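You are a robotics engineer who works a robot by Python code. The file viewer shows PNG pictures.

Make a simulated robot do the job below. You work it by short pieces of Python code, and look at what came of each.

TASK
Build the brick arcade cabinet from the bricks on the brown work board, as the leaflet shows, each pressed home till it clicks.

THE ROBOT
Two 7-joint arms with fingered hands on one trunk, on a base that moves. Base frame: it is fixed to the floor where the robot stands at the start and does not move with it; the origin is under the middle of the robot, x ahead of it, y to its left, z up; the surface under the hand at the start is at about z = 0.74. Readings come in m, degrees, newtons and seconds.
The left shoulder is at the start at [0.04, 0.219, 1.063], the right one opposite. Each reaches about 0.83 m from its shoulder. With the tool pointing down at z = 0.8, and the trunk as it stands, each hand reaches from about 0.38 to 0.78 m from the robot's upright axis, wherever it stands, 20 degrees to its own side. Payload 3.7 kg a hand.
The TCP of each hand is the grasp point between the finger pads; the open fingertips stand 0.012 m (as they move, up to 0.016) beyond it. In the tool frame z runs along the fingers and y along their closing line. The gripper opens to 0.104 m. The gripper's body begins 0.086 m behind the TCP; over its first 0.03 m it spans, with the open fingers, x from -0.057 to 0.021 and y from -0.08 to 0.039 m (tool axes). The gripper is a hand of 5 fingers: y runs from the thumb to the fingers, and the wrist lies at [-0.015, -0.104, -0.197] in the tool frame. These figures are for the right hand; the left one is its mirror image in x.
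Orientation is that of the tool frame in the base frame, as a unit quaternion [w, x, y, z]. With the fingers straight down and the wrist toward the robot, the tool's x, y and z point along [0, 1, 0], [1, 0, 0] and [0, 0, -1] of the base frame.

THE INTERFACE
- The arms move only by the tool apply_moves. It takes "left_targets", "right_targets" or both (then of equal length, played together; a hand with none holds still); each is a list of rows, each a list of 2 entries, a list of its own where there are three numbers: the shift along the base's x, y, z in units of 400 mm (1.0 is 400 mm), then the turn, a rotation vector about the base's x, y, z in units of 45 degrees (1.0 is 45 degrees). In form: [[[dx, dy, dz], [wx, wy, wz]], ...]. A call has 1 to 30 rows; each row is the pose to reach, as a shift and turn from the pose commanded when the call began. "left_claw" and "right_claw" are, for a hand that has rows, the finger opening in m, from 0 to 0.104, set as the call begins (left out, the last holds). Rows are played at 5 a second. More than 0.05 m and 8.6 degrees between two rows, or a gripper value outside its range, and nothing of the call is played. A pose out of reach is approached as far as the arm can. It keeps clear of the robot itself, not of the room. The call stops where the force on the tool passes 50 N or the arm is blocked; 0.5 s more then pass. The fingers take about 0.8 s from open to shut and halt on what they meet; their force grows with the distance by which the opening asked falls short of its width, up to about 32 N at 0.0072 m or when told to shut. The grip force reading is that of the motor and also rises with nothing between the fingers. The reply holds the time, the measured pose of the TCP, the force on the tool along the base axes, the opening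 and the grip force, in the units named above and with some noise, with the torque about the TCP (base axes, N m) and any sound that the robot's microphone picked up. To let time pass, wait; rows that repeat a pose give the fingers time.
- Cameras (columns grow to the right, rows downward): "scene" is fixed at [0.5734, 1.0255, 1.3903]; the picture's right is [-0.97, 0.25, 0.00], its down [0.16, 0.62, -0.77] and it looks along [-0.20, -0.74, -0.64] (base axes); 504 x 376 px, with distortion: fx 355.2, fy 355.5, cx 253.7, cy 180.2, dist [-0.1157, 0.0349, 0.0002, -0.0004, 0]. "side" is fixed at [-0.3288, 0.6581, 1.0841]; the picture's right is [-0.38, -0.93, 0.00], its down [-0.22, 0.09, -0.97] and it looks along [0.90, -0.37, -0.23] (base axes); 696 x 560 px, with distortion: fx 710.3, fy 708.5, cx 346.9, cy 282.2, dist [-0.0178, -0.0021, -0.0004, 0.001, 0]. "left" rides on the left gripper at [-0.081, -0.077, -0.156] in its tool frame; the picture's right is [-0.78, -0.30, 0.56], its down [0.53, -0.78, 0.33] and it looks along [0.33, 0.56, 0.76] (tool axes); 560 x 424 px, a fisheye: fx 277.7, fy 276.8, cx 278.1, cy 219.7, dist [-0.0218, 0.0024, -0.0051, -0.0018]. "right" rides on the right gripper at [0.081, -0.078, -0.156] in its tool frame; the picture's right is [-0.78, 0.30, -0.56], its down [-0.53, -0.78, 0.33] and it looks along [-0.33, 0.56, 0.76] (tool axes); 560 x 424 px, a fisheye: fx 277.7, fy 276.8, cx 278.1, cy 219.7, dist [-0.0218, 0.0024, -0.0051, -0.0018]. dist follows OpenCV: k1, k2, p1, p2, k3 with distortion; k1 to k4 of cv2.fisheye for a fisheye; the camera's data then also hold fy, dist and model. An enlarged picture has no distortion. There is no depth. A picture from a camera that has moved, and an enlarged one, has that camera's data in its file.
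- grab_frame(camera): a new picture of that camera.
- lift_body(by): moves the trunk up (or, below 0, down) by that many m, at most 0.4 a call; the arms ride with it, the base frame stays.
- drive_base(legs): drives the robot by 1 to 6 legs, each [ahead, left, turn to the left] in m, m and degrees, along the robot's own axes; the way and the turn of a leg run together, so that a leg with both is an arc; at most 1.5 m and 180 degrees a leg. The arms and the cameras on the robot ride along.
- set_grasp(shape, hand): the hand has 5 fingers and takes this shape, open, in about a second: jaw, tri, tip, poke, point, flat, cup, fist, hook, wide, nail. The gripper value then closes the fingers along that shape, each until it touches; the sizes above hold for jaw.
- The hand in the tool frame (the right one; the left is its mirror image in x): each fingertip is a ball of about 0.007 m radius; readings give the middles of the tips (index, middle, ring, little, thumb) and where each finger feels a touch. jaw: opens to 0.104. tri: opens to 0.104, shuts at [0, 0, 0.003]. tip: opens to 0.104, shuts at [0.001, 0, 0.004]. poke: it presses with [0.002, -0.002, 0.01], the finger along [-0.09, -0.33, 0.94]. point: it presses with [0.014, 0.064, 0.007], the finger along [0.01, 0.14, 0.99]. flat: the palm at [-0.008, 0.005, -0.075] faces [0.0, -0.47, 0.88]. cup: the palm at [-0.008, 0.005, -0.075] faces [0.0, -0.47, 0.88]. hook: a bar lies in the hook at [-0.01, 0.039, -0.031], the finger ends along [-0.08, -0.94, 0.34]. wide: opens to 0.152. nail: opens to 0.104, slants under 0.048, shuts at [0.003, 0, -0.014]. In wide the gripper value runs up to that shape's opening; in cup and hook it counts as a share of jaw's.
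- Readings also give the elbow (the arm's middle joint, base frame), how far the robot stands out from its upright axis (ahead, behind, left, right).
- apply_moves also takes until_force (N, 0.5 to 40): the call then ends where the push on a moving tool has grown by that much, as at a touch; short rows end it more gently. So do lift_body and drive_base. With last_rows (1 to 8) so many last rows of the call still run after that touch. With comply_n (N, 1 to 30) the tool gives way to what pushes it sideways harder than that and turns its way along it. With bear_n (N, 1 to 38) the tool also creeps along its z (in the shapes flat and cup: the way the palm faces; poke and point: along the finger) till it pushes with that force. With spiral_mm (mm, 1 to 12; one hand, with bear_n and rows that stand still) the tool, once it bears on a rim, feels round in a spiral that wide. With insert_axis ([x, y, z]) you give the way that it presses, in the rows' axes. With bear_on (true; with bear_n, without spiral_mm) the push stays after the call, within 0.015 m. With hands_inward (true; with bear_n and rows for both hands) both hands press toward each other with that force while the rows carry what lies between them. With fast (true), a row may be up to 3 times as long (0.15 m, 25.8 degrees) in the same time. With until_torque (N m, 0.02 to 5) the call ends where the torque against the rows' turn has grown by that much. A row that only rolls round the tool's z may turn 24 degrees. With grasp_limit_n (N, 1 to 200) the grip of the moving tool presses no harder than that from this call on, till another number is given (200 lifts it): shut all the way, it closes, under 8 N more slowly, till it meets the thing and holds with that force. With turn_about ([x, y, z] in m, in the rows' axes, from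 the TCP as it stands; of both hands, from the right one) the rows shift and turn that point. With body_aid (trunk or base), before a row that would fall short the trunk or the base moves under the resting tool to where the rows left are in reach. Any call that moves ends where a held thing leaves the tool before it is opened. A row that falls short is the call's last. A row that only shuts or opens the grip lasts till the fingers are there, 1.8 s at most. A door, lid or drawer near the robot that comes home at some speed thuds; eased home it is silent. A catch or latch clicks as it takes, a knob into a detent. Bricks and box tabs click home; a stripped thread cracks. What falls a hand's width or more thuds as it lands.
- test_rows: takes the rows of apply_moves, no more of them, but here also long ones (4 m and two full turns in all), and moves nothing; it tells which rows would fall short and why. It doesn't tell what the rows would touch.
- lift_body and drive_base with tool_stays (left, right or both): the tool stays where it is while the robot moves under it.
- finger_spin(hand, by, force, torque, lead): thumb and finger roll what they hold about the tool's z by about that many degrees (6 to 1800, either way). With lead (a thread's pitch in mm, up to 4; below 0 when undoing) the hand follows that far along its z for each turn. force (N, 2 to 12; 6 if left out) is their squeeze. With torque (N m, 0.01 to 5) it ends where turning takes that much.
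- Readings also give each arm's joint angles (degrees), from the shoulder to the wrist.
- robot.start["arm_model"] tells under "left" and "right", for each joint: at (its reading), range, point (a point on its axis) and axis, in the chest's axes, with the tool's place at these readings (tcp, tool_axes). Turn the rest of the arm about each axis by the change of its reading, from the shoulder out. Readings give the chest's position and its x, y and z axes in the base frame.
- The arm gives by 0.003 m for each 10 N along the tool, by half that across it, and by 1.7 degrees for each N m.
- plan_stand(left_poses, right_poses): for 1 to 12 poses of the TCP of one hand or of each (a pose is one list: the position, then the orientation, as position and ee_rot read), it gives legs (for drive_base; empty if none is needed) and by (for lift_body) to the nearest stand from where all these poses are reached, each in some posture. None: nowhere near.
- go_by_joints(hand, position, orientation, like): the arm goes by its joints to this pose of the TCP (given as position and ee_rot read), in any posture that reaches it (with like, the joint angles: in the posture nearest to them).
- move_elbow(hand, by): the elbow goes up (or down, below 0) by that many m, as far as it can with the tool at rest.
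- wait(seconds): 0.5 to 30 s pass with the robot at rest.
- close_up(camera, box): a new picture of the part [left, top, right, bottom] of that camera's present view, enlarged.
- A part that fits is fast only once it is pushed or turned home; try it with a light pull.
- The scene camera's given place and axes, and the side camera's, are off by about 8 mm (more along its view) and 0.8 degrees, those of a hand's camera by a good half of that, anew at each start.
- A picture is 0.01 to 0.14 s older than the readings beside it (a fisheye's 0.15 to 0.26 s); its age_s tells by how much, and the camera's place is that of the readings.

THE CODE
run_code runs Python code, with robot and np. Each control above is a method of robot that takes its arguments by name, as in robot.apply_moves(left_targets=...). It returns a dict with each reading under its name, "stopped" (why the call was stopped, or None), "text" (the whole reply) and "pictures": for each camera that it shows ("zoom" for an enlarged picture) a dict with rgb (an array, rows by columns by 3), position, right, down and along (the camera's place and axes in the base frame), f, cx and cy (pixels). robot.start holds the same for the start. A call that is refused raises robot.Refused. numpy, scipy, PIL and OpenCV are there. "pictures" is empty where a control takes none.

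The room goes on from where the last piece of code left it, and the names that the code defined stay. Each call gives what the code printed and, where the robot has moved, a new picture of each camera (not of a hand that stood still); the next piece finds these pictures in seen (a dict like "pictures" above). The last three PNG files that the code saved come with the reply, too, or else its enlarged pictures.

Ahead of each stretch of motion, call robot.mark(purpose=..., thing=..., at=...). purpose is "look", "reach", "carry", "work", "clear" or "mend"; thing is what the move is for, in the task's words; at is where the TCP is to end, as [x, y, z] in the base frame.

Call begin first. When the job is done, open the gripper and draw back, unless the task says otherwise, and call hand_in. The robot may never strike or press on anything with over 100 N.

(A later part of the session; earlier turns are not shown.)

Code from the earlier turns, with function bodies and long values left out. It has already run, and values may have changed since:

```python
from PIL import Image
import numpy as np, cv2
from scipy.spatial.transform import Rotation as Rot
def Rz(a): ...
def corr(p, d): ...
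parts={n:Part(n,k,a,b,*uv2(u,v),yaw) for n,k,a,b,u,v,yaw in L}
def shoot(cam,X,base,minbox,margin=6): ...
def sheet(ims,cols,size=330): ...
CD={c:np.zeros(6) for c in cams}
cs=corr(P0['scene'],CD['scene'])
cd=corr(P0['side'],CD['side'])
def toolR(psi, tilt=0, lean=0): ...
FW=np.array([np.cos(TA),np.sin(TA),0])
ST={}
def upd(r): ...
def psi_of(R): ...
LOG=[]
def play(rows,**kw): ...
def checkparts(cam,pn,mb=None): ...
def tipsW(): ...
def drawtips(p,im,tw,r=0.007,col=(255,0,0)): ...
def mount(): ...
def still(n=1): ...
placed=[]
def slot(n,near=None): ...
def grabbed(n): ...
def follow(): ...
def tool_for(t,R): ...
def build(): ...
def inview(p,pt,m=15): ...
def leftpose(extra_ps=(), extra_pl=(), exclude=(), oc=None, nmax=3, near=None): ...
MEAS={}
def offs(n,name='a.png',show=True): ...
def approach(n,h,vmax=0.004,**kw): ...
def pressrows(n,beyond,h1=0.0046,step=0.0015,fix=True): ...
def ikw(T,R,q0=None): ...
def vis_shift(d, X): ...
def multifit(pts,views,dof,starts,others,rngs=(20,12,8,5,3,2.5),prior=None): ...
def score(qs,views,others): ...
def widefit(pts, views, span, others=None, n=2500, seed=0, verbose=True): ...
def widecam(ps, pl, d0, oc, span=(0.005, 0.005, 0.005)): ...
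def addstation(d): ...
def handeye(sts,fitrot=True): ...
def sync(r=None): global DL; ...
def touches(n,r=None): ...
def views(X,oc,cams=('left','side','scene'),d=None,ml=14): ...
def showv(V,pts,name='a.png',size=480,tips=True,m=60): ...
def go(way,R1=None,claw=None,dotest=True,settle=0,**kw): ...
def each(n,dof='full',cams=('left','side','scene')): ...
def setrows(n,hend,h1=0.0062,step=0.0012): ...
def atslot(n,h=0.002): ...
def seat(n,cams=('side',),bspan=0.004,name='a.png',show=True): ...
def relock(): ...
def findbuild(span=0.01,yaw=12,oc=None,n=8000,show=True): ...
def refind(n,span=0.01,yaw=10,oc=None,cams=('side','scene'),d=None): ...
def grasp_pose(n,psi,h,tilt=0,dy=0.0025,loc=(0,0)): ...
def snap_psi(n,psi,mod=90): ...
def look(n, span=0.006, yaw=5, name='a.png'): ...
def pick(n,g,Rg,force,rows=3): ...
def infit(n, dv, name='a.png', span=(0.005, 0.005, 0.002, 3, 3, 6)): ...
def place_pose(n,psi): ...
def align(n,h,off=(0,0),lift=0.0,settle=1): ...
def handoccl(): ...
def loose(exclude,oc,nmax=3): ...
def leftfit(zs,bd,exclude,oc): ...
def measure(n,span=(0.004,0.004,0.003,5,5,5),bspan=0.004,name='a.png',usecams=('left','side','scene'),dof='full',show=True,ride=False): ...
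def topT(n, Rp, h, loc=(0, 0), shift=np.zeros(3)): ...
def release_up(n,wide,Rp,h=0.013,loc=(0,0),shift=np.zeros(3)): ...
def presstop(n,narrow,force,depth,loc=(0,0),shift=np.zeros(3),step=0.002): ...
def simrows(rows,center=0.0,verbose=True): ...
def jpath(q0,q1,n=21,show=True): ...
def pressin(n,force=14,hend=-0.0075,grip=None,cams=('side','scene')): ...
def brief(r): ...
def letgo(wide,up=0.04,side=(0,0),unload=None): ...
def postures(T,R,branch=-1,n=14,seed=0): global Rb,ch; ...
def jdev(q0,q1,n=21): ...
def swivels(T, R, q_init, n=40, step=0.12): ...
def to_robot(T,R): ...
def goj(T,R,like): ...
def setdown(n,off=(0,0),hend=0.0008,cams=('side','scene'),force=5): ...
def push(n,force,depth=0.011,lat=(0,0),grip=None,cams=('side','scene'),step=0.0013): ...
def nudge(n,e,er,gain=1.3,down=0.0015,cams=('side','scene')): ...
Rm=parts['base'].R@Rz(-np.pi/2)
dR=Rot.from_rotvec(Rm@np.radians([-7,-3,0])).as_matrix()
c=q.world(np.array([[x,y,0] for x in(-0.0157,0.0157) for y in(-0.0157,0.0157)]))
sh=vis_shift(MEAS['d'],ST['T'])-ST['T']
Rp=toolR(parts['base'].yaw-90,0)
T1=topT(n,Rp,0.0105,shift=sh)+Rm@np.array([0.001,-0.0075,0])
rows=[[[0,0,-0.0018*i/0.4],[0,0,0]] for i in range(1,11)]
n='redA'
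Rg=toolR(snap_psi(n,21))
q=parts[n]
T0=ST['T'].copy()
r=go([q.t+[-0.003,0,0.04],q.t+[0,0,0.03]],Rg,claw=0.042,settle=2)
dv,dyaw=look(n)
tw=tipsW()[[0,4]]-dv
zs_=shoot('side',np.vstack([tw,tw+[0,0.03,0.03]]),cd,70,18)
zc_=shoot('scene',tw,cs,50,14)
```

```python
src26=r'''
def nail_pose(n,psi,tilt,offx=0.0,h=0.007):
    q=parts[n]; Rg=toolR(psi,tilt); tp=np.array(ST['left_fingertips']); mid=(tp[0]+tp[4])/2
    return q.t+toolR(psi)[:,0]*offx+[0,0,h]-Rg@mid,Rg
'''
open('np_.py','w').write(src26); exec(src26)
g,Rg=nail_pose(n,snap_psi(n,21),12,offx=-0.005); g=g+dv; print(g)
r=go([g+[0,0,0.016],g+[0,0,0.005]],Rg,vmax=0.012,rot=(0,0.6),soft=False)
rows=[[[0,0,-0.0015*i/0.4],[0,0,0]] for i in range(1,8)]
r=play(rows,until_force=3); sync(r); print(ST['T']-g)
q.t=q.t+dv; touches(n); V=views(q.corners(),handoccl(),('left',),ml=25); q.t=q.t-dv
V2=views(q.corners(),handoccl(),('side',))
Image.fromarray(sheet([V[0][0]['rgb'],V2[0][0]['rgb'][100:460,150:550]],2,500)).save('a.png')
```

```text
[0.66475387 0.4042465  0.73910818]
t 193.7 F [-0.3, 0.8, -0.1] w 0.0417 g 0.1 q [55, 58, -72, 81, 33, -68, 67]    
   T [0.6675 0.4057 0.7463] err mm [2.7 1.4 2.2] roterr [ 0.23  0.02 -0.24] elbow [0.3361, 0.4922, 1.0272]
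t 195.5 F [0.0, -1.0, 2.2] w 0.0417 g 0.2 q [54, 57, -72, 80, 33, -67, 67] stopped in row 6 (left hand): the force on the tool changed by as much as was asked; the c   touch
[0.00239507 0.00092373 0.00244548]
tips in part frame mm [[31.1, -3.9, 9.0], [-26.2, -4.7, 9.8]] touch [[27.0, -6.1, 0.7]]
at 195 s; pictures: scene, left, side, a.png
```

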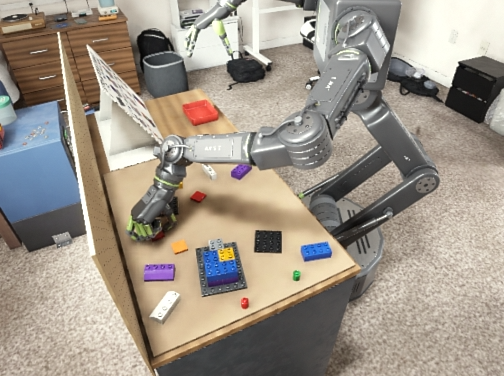

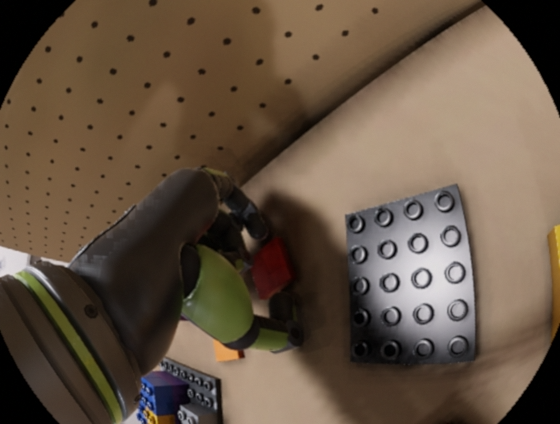

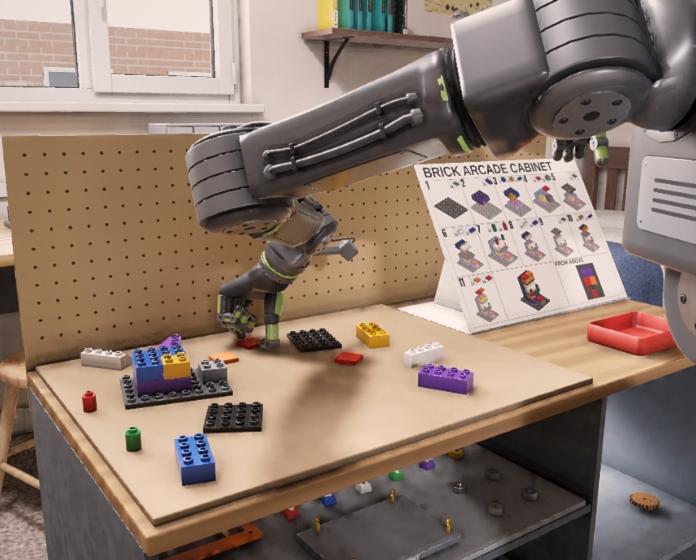

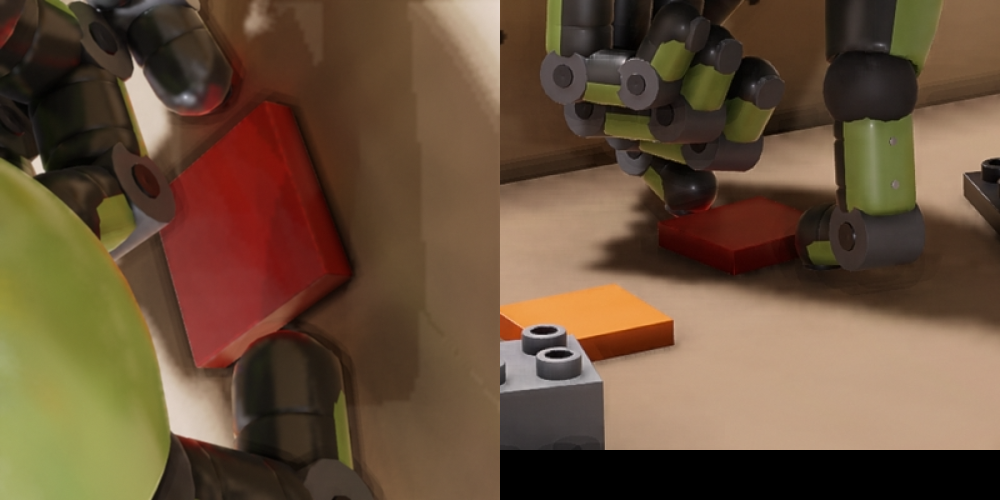

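```python
r=play(still(5),left_claw=0.0,grasp_limit_n=5,bear_n=3); sync(r); print(r['left_fingertips'][0],r['left_fingertips'][4],ST['T']-g)
if r['left_gripper_force']<3.5: r=upd(robot.wait(seconds=0.6)); brief(r); sync(); LOG.append(r)
infit(n,dv,'b.png',span=(0.005,0.005,0.002,4,4,8))
V2=views(q.corners(),handoccl(),('side',)); Image.fromarray(V2[0][0]['rgb'][150:420,200:520]).save('a.png')
```

```text
t 197.6 F [-1.5, 0.1, 3.4] w 0.0274 g 4.7 q [54, 57, -72, 80, 33, -67, 67]    touch
[-0.0022, 0.0201, -0.0135] [-0.0021, -0.0223, -0.0154] [0.00167557 0.00054074 0.00221268]
redA [0.6654 0.4033 0.7479] yaw 20.31 tilt [-3.2 -0.2] fit [(41, 0.58)]
tips in part frame mm [[22.0, -3.7, 4.9], [-20.2, -4.8, 9.0]] touch [[16.5, -1.1, 2.1], [-15.4, -1.4, 3.4]]
at 198 s; pictures: scene, left, side, b.png, a.png
```

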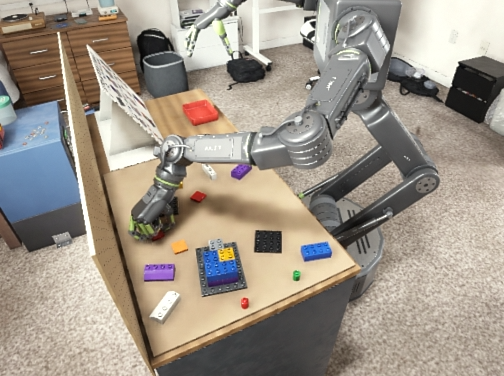

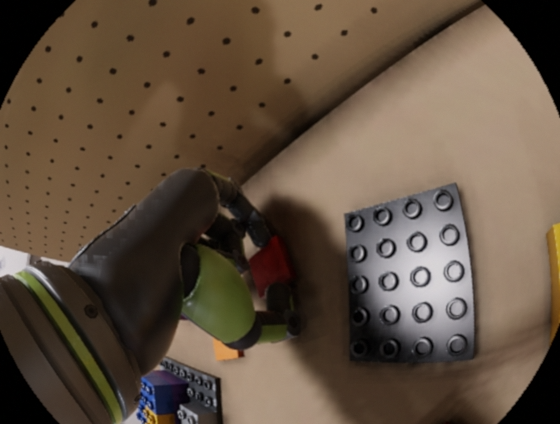

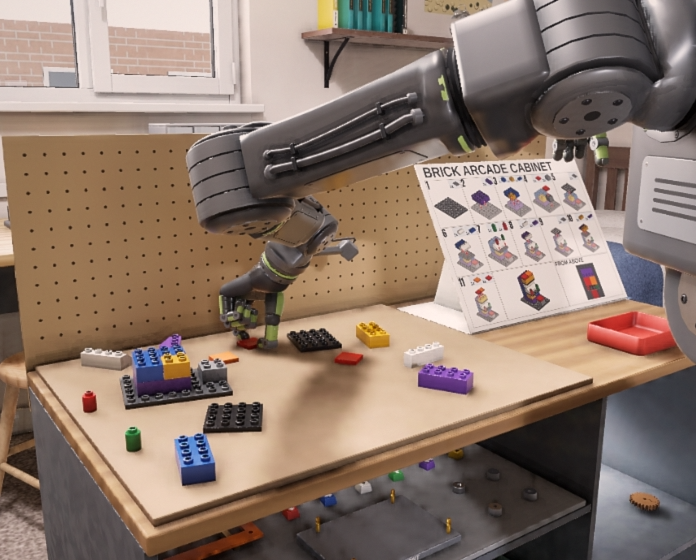

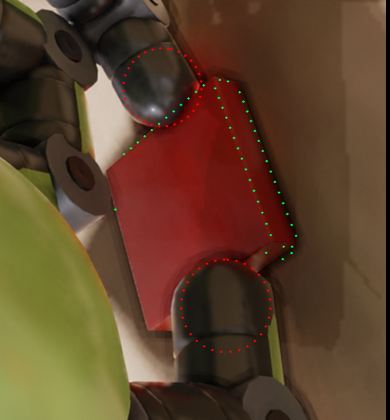

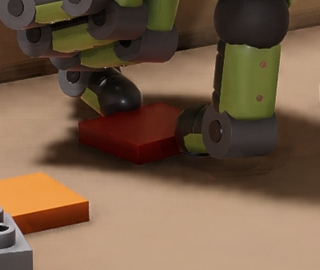

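```python
s_=open('m3.py').read()
s_=s_.replace("    caps+=[(th,k1,0.0105),(k1,k2,0.0135),","    nail=ST['left_shape']=='nail' and th[2]<-0.008\n    if nail: k1=th+[0,-0.024,0]; k2=A([-0.002,th[1]-0.028,-0.058])\n    caps+=[(th,k1,0.0085 if nail else 0.0105),(k1,k2,0.0135),")
s_=s_.replace("        if t[2]>-0.03: k1=t+[0,0.011,-0.017]","        if nail and i==0: k1=t+[0,0.017,-0.005]; k2=t+[0,0.033,-0.024]; caps+=[(t,k1,0.0078),(k1,k2,0.0105),(k2,A([x,0.02,-0.09]),0.011)]\n        elif t[2]>-0.03: k1=t+[0,0.011,-0.017]")
open('m3.py','w').write(s_); exec(s_)
findbuild(0.004,3,show=False)
q.R=Rz(np.radians(q.yaw)); grabbed(n)
Tt,Rt=place_pose(n,-1.5); print(Tt,psi_of(Rt))
T0=ST['T'].copy(); H=Tt+[0,0,0.012]
way=[T0+[0,0,0.02],T0+[-0.02,0.008,0.052],H+[0.03,-0.02,0.018],H+[0.002,-0.001,0.008],H]
robot.mark(purpose='carry',thing='red 2x2 tile',at=Tt.round(4).tolist())
r=go(way,Rt,vmax=0.025,settle=2,rot=(0.2,0.9)); follow()
e,er=measure(n,span=(0.004,0.004,0.003,8,8,6)); touches(n)
```

```text
base [0.5329 0.5375] yaw 88.69 moved [-0.  -0.1] 0.0 med 0.35
[0.53334456 0.49055906 0.76681898] -0.3520793931726787
t 200.7 F [0.2, 0.6, 0.2] w 0.0274 g 2.9 q [43, 93, -74, 110, 35, -42, 60]    touch
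   T [0.5326 0.4913 0.7784] err mm [-0.8  0.8 -0.4] roterr [0.14 0.11 0.28] elbow [0.2076, 0.5868, 1.1307]
base [0.5329 0.5375] yaw 88.68 moved [0. 0.] -0.0 med 0.35
left cam shift [ 1.5 -1.4  0.2] med 0.50 n 563
scores [2.23, 4.55, 4.55] redA [0.5325 0.491  0.7837] yaw 1.02 tilt [  1.4 -22.6] fit [(57, 0.41), (46, 0.15), (52, 0.44)]
OFFSET from its place (cols,back,up) mm [ 0.64  1.43 10.3 ] turn deg [23.26  1.55  2.08]
tips in part frame mm [[19.1, -1.0, 9.7], [-22.5, -0.2, 9.5]] touch [[14.9, 0.9, 3.0], [-16.5, 2.2, 2.1]]
at 201 s; pictures: scene, left, side, a.png
```

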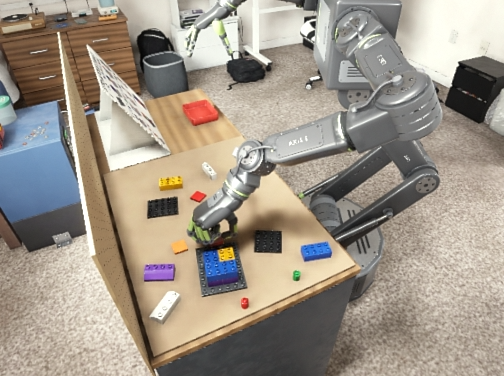

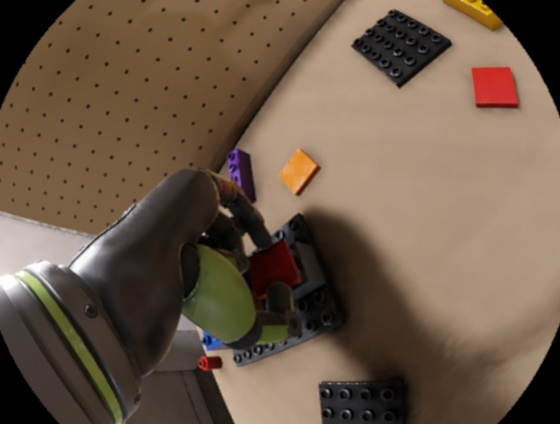

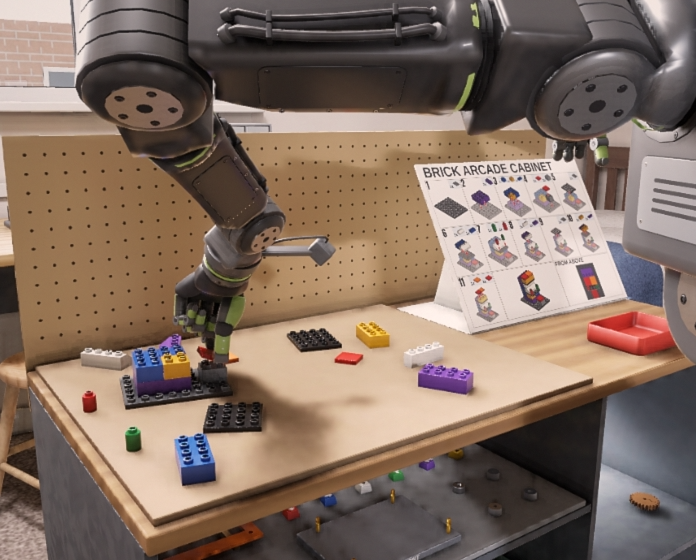

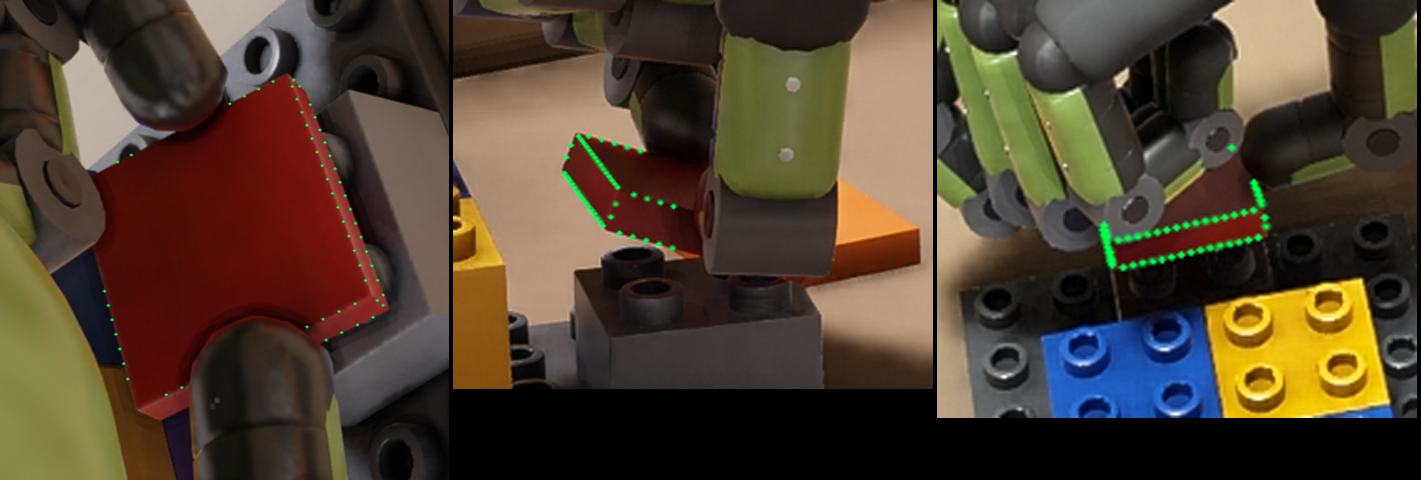

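```python
import inspect
q=parts['redA']; oc=handoccl()
cor=np.vstack([x.corners() for x in build()]+[q.corners()])
V=views(cor,oc,('left','side','scene'))
ims=[cv2.resize(v[0]['rgb'],None,fx=600/max(v[0]['rgb'].shape[:2]),fy=600/max(v[0]['rgb'].shape[:2]),interpolation=cv2.INTER_AREA) for v in V]
Image.fromarray(sheet(ims,3,600)).save('b.png')
showv(views(q.corners(),oc,('left','side','scene')),[q],'a.png',size=560,m=90)
print(ST['left_fingertips'],ST['T'],q.t,q.R.round(3))
print({k:(v.t.round(4).tolist(),round(v.yaw,1)) for k,v in parts.items()})
```

```text
[[-0.0018, 0.0192, -0.0142], [0.0088, -0.0025, -0.0535], [0.0251, -0.0047, -0.0615], [0.0365, -0.0071, -0.0664], [-0.0016, -0.0224, -0.015]] [0.53259256 0.49133925 0.77841362] [0.53249198 0.49096784 0.78370201] [[ 1.    -0.009  0.025]
 [ 0.018  0.919 -0.395]
 [-0.019  0.395  0.918]]
{'base': ([0.5329, 0.5375, 0.7478], np.float64(88.7)), 'wslope': ([0.6571, 0.6093, 0.7478], np.float64(-129.4)), 'pslope': ([0.6635, 0.5242, 0.7478], np.float64(-11.1)), 'grey': ([0.5318, 0.4896, 0.7542], np.float64(-1.3)), 'redA': ([0.5325, 0.491, 0.7837], np.float64(1.0)), 'orange': ([0.6147, 0.4568, 0.7478], np.float64(12.2)), 'y22': ([0.5169, 0.5379, 0.7734], np.float64(-1.3)), 'b22': ([0.5489, 0.5372, 0.7734], np.float64(-1.3)), 'k45': ([0.6457, 0.3112, 0.7478], np.float64(-2.8)), 'y24': ([0.6171, 0.2263, 0.7478], np.float64(-4.2)), 'blueA': ([0.5337, 0.5695, 0.7734], np.float64(-1.3)), 'redB': ([0.5496, 0.293, 0.7478], np.float64(47.3)), 'p1': ([0.5173, 0.5539, 0.7542], np.float64(-91.3)), 'w14': ([0.5048, 0.198, 0.7478], np.float64(107.4)), 'p2': ([0.4124, 0.2168, 0.7478], np.float64(42.3)), 'p3': ([0.5493, 0.5532, 0.7542], np.float64(88.7)), 'k44': ([0.4102, 0.4912, 0.7478], np.float64(-17.2)), 'blueB': ([0.315, 0.5536, 0.7478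], np.float64(-3.5)), 'rred': ([0.5005, 0.6409, 0.7478], np.float64(0.0)), 'rgreen': ([0.3794, 0.6043, 0.7478], np.float64(0.0))}
at 201 s; pictures: b.png, a.png
```

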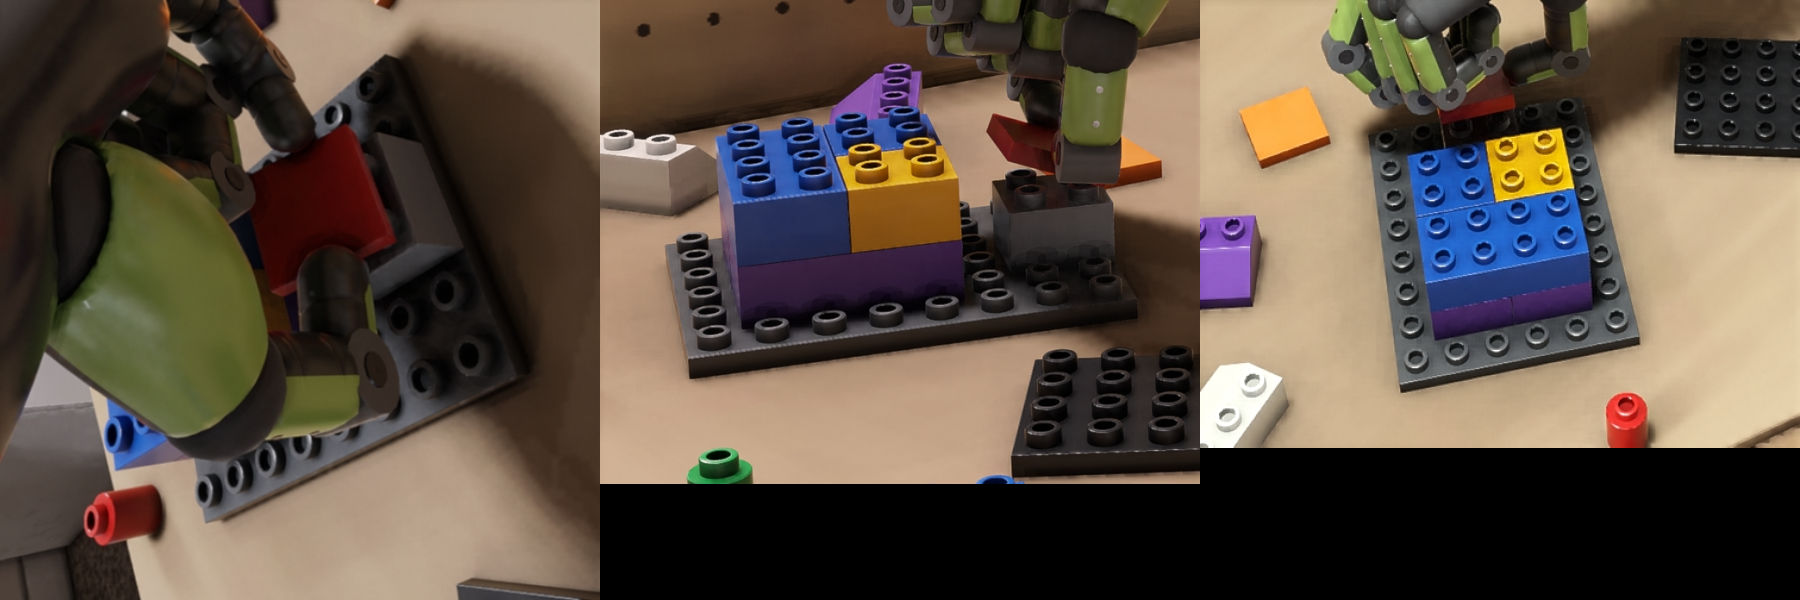

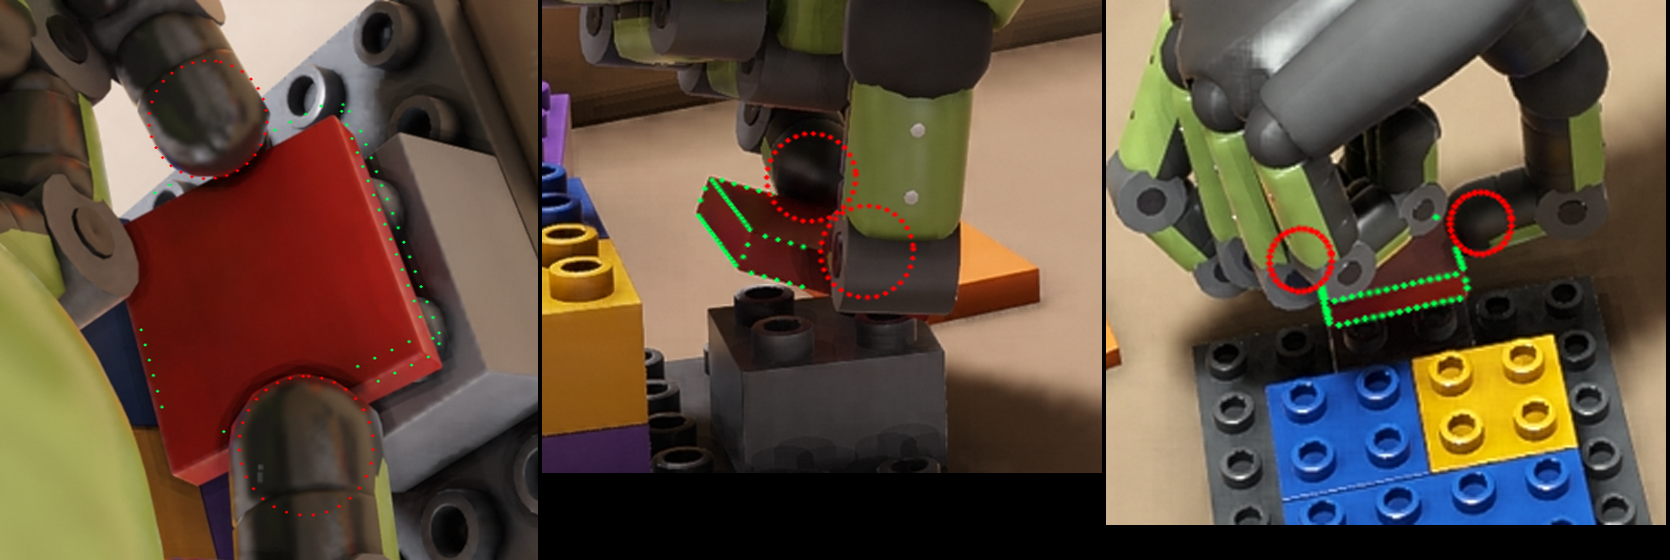

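```python
n='redA'; touches(n)
q=parts[n]
piv=q.world(np.array([0,0,0.0025])); t,R=slot(n,near=q.R)
print('pivot',piv,'slot',t)
d=np.array([t[0]-piv[0],t[1]-piv[1],0]); print(d*1000)
dz=(t[2]+0.0034+0.0025)-piv[2]-0.0025; m=7
tp=tipsW(); mid=(tp[0]+tp[4])/2; print(mid-ST['T'])
rows=[[[d[0]*min(1,i/2)/0.4,d[1]*min(1,i/2)/0.4,dz*i/m/0.4],[0,0,-2.0/45*min(1,i/2)]] for i in range(1,m+1)]
print(robot.test_rows(left_targets=rows)['text'][:60],dz)
robot.mark(purpose='work',thing='red tile onto the grey brick',at=(ST['T']+d+[0,0,dz]).tolist())
r=play(rows,until_force=4); sync(r)
atslot(n,0.0035)
e,er=measure(n,span=(0.003,0.003,0.002,8,4,3),usecams=('left','side','scene'),ride=True); touches(n)
```

```text
tips in part frame mm [[19.1, -1.0, 9.7], [-22.5, -0.2, 9.5]] touch [[14.9, 0.9, 3.0], [-16.5, 2.2, 2.1]]
pivot [0.53255324 0.48998054 0.78599798] slot [0.53182244 0.4895502  0.7734    ]
[-0.73080584 -0.43033896  0.        ]
[-0.00159527 -0.00476332  0.01390597]
every row is in reach
left fingertips at the last pose, as n -0.009197983472894742
t 202.8 F [-2.1, -0.7, 3.1] w 0.0263 g 3.9 q [42, 93, -75, 109, 35, -39, 58] stopped in row 7 (left hand): the force on the tool changed by as much as was asked; the c   touch
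base [0.533  0.5378] yaw 88.66 moved [0.1 0.2] -0.0 med 0.34
left cam shift [ 1.2 -1.5 -0.7] med 0.60 n 583
scores [4.05, 4.06, 4.06] redA [0.5318 0.4896 0.7767] yaw -1.69 tilt [ 0.3 -2.3] fit [(51, 0.23), (49, 0.26), (52, 0.42)]
OFFSET from its place (cols,back,up) mm [-0.14 -0.17  3.32] turn deg [ 2.33  0.36 -0.35]
tips in part frame mm [[19.3, -3.9, 9.6], [-22.3, -2.1, 10.8]] touch [[15.4, 0.2, 5.2], [-16.2, 0.7, 4.3]]
at 203 s; pictures: scene, left, side, a.png
```

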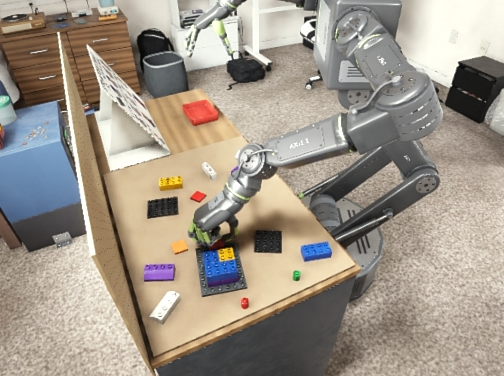

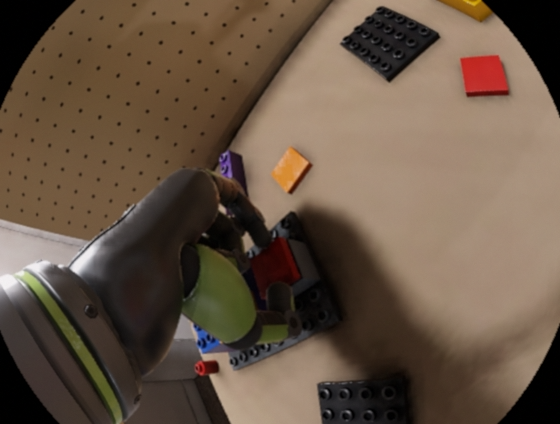

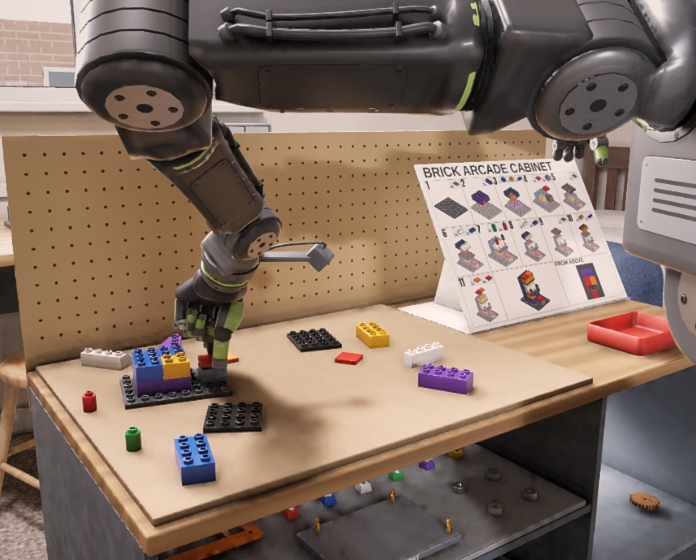

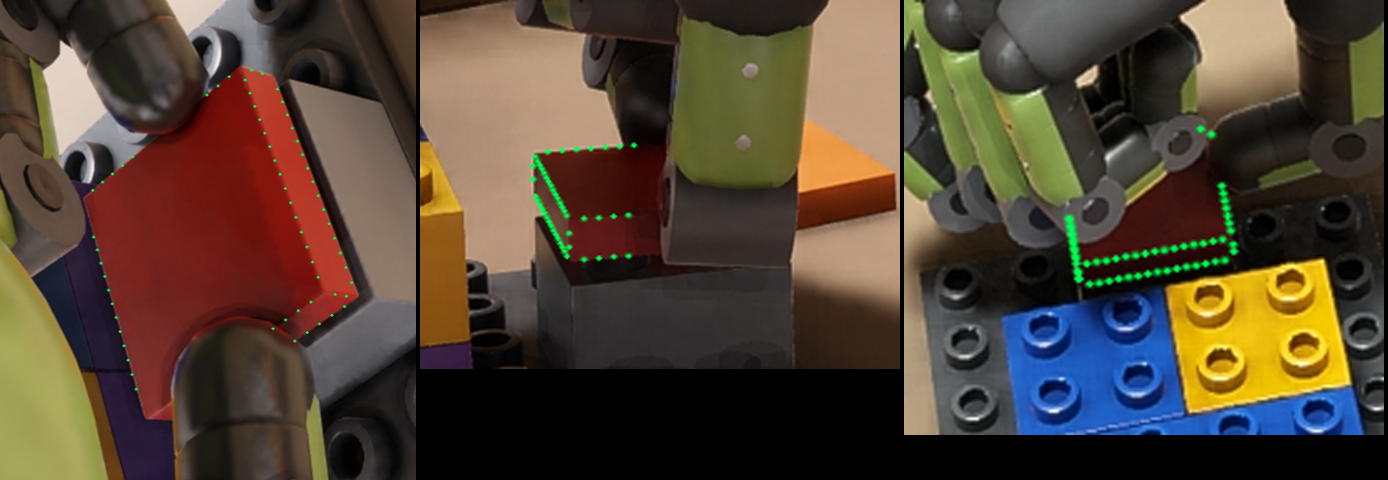

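```python
robot.mark(purpose='work',thing='press the red tile home',at=(ST['T']+[0,0.001,0.001]).tolist())
r=play([[[0,0,0.001/0.4],[0,0,0]],[[0,0,0.004/0.4],[0,0,0]],[[0.0005/0.4,0.001/0.4,0.0095/0.4],[0,0,0]]],left_claw=0.040,grasp_limit_n=200); sync(r)
r=play(still(1),left_claw=0.012); sync(r); touches(n); print(ST['left_fingertips'])
showv(views(parts[n].corners(),handoccl(),('left','side','scene')),[parts[n]],'a.png',size=500,m=110)
```

```text
t 203.8 F [0.8, -0.4, -0.2] w 0.0404 g 0.1 q [42, 94, -74, 110, 36, -40, 57]    
t 205.1 F [0.0, -0.8, 0.0] w 0.0119 g 0.1 q [42, 94, -74, 110, 36, -40, 57]    
tips in part frame mm [[14.7, -3.4, 17.2], [-12.1, -2.5, 18.2]] touch []
[[-0.0035, 0.0131, -0.0137], [0.0083, -0.0038, -0.0465], [0.0244, -0.0068, -0.0558], [0.037, -0.0079, -0.0622], [-0.0027, -0.0137, -0.0147]]
at 205 s; pictures: scene, left, side, a.png
```

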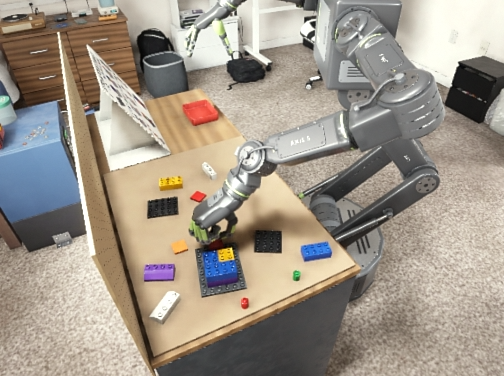

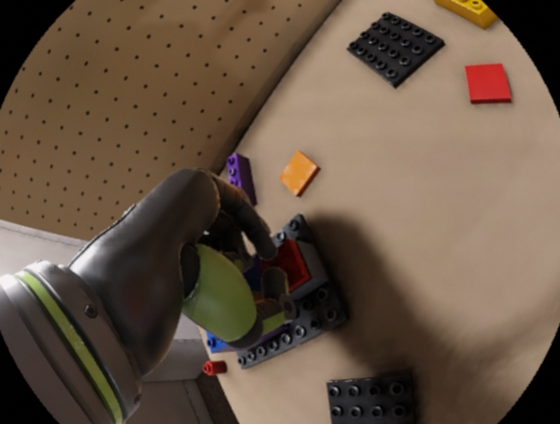

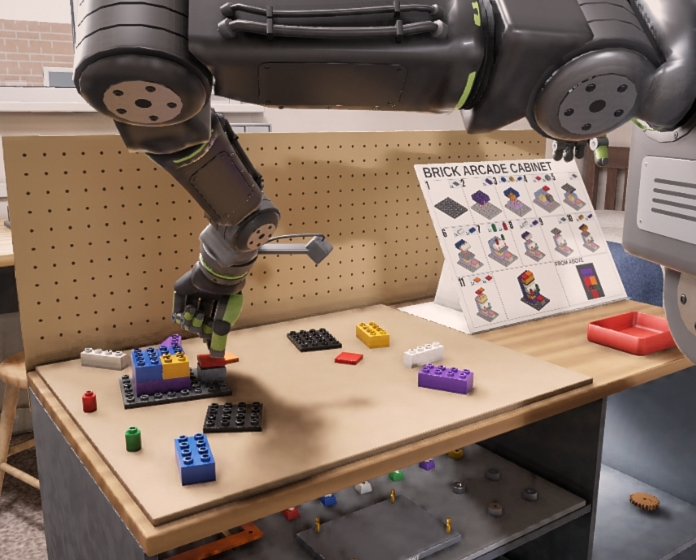

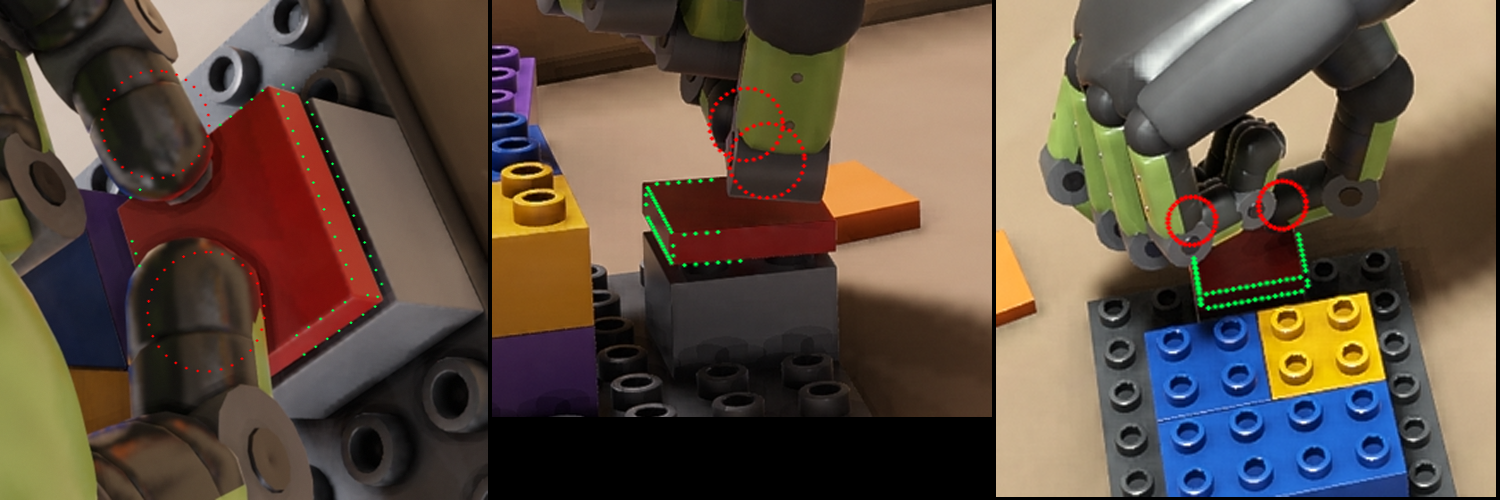

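```python
d=np.array([-0.0015,0.003,-0.019]); m=11
rows=[[[d[0]/0.4*min(1,i/1.5),d[1]/0.4*min(1,i/1.5),d[2]*i/m/0.4],[0,0,0]] for i in range(1,m+1)]
T0=ST['T'].copy()
r=play(rows,until_force=16); sync(r); print((ST['T']-T0)*1000,ST['left_fingertips'])
atslot(n,0.0 if 'click' in r['text'] else 0.002)
e,er=measure(n,span=(0.002,0.002,0.0025,6,4,3),usecams=('side','scene'),ride=True,show=False); touches(n)
showv(views(parts[n].corners(),handoccl(),('left','side','scene')),[parts[n]],'a.png',size=500,m=110)
```

```text
t 208.0 F [-0.3, 0.1, 5.4] w 0.0114 g 0.0 q [41, 94, -75, 109, 34, -38, 59] stopped in row 11 (left hand): the force on the tool changed by as much as was asked; the  ['heard: click']  touch
[ 0.67026623  3.59995931 -6.94513204] [[-0.0027, 0.0128, -0.0126], [0.0083, -0.0038, -0.0465], [0.0246, -0.0067, -0.0545], [0.037, -0.0079, -0.0622], [-0.0027, -0.0149, -0.0134]]
base [0.5341 0.5384] yaw 88.72 moved [1.1 0.6] 0.1 med 0.34
scores [3.89, 4.01, 4.01] redA [0.5327 0.4908 0.7732] yaw -1.23 tilt [ 0.4 -2.6] fit [(42, 0.57), (49, 0.41)]
OFFSET from its place (cols,back,up) mm [-0.37  0.44 -0.24] turn deg [2.6  0.41 0.04]
tips in part frame mm [[13.9, -0.2, 12.9], [-13.8, 0.1, 13.2]] touch [[9.9, -3.4, 6.3], [-9.1, -3.7, 6.3]]
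at 208 s; pictures: scene, left, side, a.png
```

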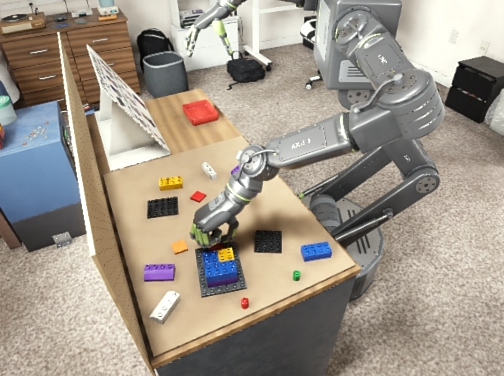

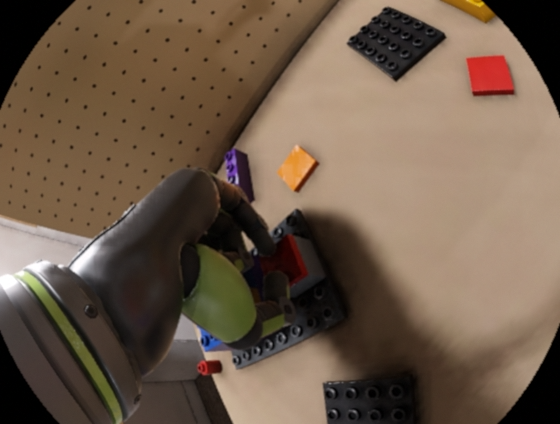

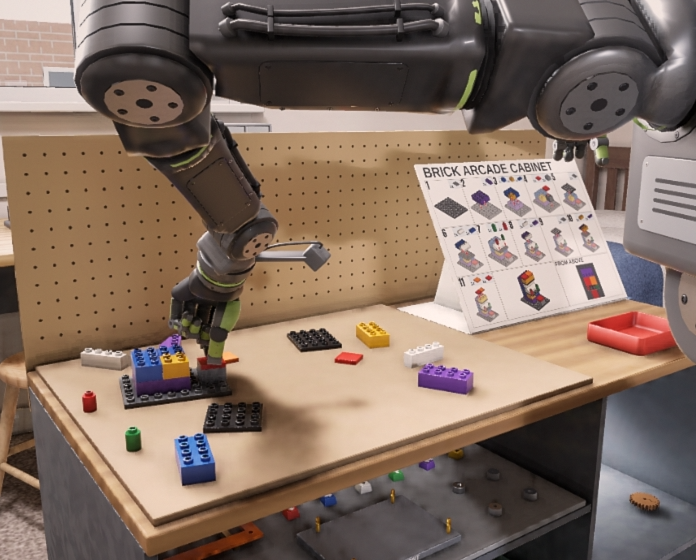

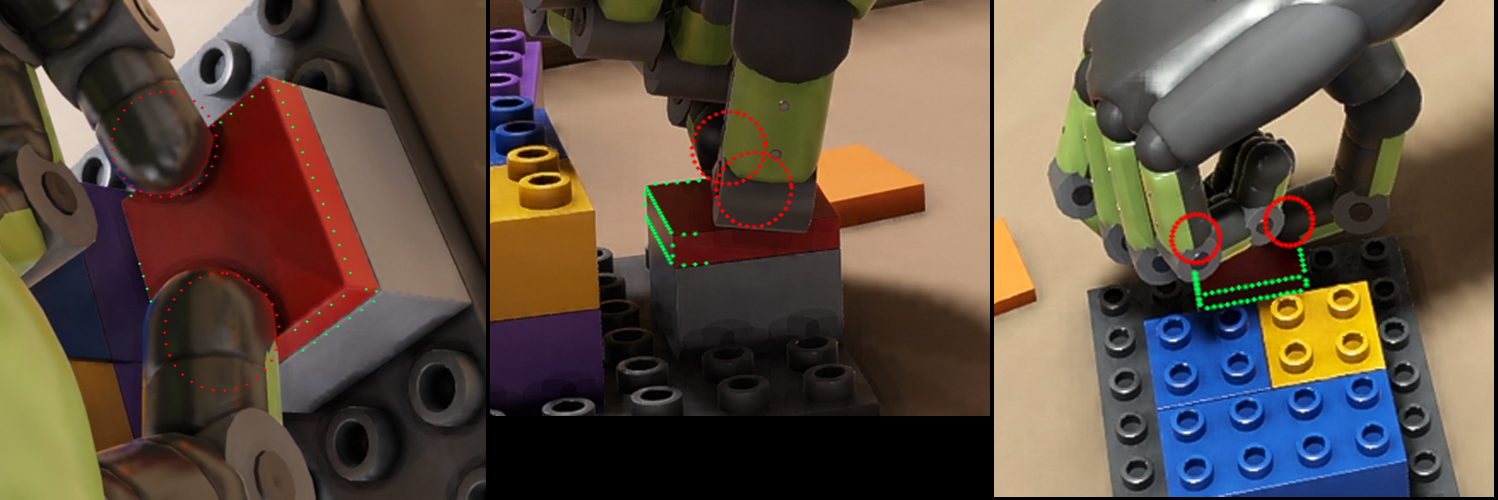

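```python
placed.append('redA'); relock()
robot.mark(purpose='clear',thing='red tile',at=(ST['T']+[0.005,-0.015,0.05]).tolist())
T0=ST['T'].copy()
r=play([[[0,0,0.004/0.4],[0,0,0]],[[0,0,0.012/0.4],[0,0,0]]]); sync(r)
r=go([T0+[0.001,-0.004,0.035],T0+[0.008,-0.02,0.06]],None,claw=0.074,vmax=0.02,soft=False)
print(ST['left_fingertips'])
X=np.array([ST['T']+[a,b,c] for a in(-0.06,0.06) for b in(-0.02,0.02) for c in(-0.02,0.05)])
V=views(X,handoccl(),('scene','side'))
Image.fromarray(sheet([drawtips(v[1],v[0]['rgb'].copy(),tipsW()[[0,4]]) for v in V],2,700)).save('a.png')
q=parts['k45']; print(q.nx,q.ny,FW)
for L in LOG:
    if L.get('left_shape')=='tip' and 0.055<L['left_grip_width']<0.09: print(L['left_grip_width'],L['left_gripper_force'],L['left_fingertips'][0],L['left_fingertips'][4])
```

```text
t 208.8 F [0.4, 0.4, 0.1] w 0.0139 g 0.0 q [42, 94, -74, 110, 36, -39, 57]    
t 210.4 F [-0.2, 0.5, -0.6] w 0.074 g 0.2 q [45, 96, -67, 114, 46, -48, 50]    
   T [0.5425 0.4753 0.8342] err mm [ 0.3 -0.2  0.1] roterr None elbow [0.1966, 0.589, 1.1423]
[[-0.0004, 0.0442, 0.0039], [0.0083, -0.0038, -0.0465], [0.0246, -0.0067, -0.0545], [0.037, -0.0079, -0.0622], [-0.0004, -0.045, 0.0037]]
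5 4 [0.97667228 0.21473533 0.        ]
0.0828 0.0 [-0.0004, 0.0499, 0.0043] [-0.0006, -0.0503, 0.0026]
0.0828 0.1 [-0.0004, 0.0499, 0.0043] [-0.0006, -0.0503, 0.0026]
0.0581 0.1 [0.0003, 0.0347, 0.005] [0.0004, -0.0381, 0.0029]
0.0773 0.0 [0.0005, 0.0465, 0.0039] [0.0003, -0.0471, 0.0028]
0.0773 0.0 [0.0005, 0.0465, 0.0039] [0.0003, -0.0471, 0.0028]
0.0786 0.0 [0.0, 0.0468, 0.0043] [0.0, -0.0489, 0.0029]
0.0786 0.1 [0.0, 0.0468, 0.0043] [0.0, -0.0489, 0.0029]
0.075 0.1 [-0.0008, 0.0445, 0.0036] [0.0007, -0.0459, 0.0031]
0.0612 0.1 [-0.0007, 0.0381, 0.0038] [0.0003, -0.0376, 0.0023]
0.0759 0.1 [-0.0003, 0.0455, 0.0041] [0.0, -0.0466, 0.003]
0.0759 0.0 [-0.0003, 0.0455, 0.0041] [0.0, -0.0466, 0.003]
0.0784 0.0 [0.0001, 0.0457, 0.0041] [0.0002, -0.0476, 0.0023]
0.0784 0.0 [0.0001, 0.0457, 0.0041] [0.0002, -0.0476, 0.0023]
0.0574 8.2 [0.0004, 0.0329, 0.004] [0.0004, -0.0397, 0.0037]
0.0769 0.0 [-0.0001, 0.0444, 0.0043] [-0.0006, -0.0451, 0.0025]
0.0799 0.0 [0.0003, 0.0459, 0.004] [0.0002, -0.047, 0.0032]
0.0799 0.0 [0.0003, 0.0459, 0.004] [0.0002, -0.047, 0.0032]
0.059 10.2 [0.0007, 0.0378, 0.0044] [-0.0005, -0.0347, 0.0026]
0.059 10.2 [0.0007, 0.0378, 0.0044] [-0.0005, -0.0347, 0.0026]
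0.0586 10.3 [0.0007, 0.0378, 0.0044] [-0.0011, -0.0349, 0.0031]
0.0586 9.8 [0.0007, 0.0378, 0.0044] [0.0003, -0.0364, 0.0025]
0.0576 14.6 [0.0006, 0.0372, 0.0037] [0.0008, -0.0359, 0.0025]
0.073 0.1 [0.0, 0.0456, 0.0038] [0.0003, -0.0458, 0.0028]
at 210 s; pictures: scene, left, side, a.png
```

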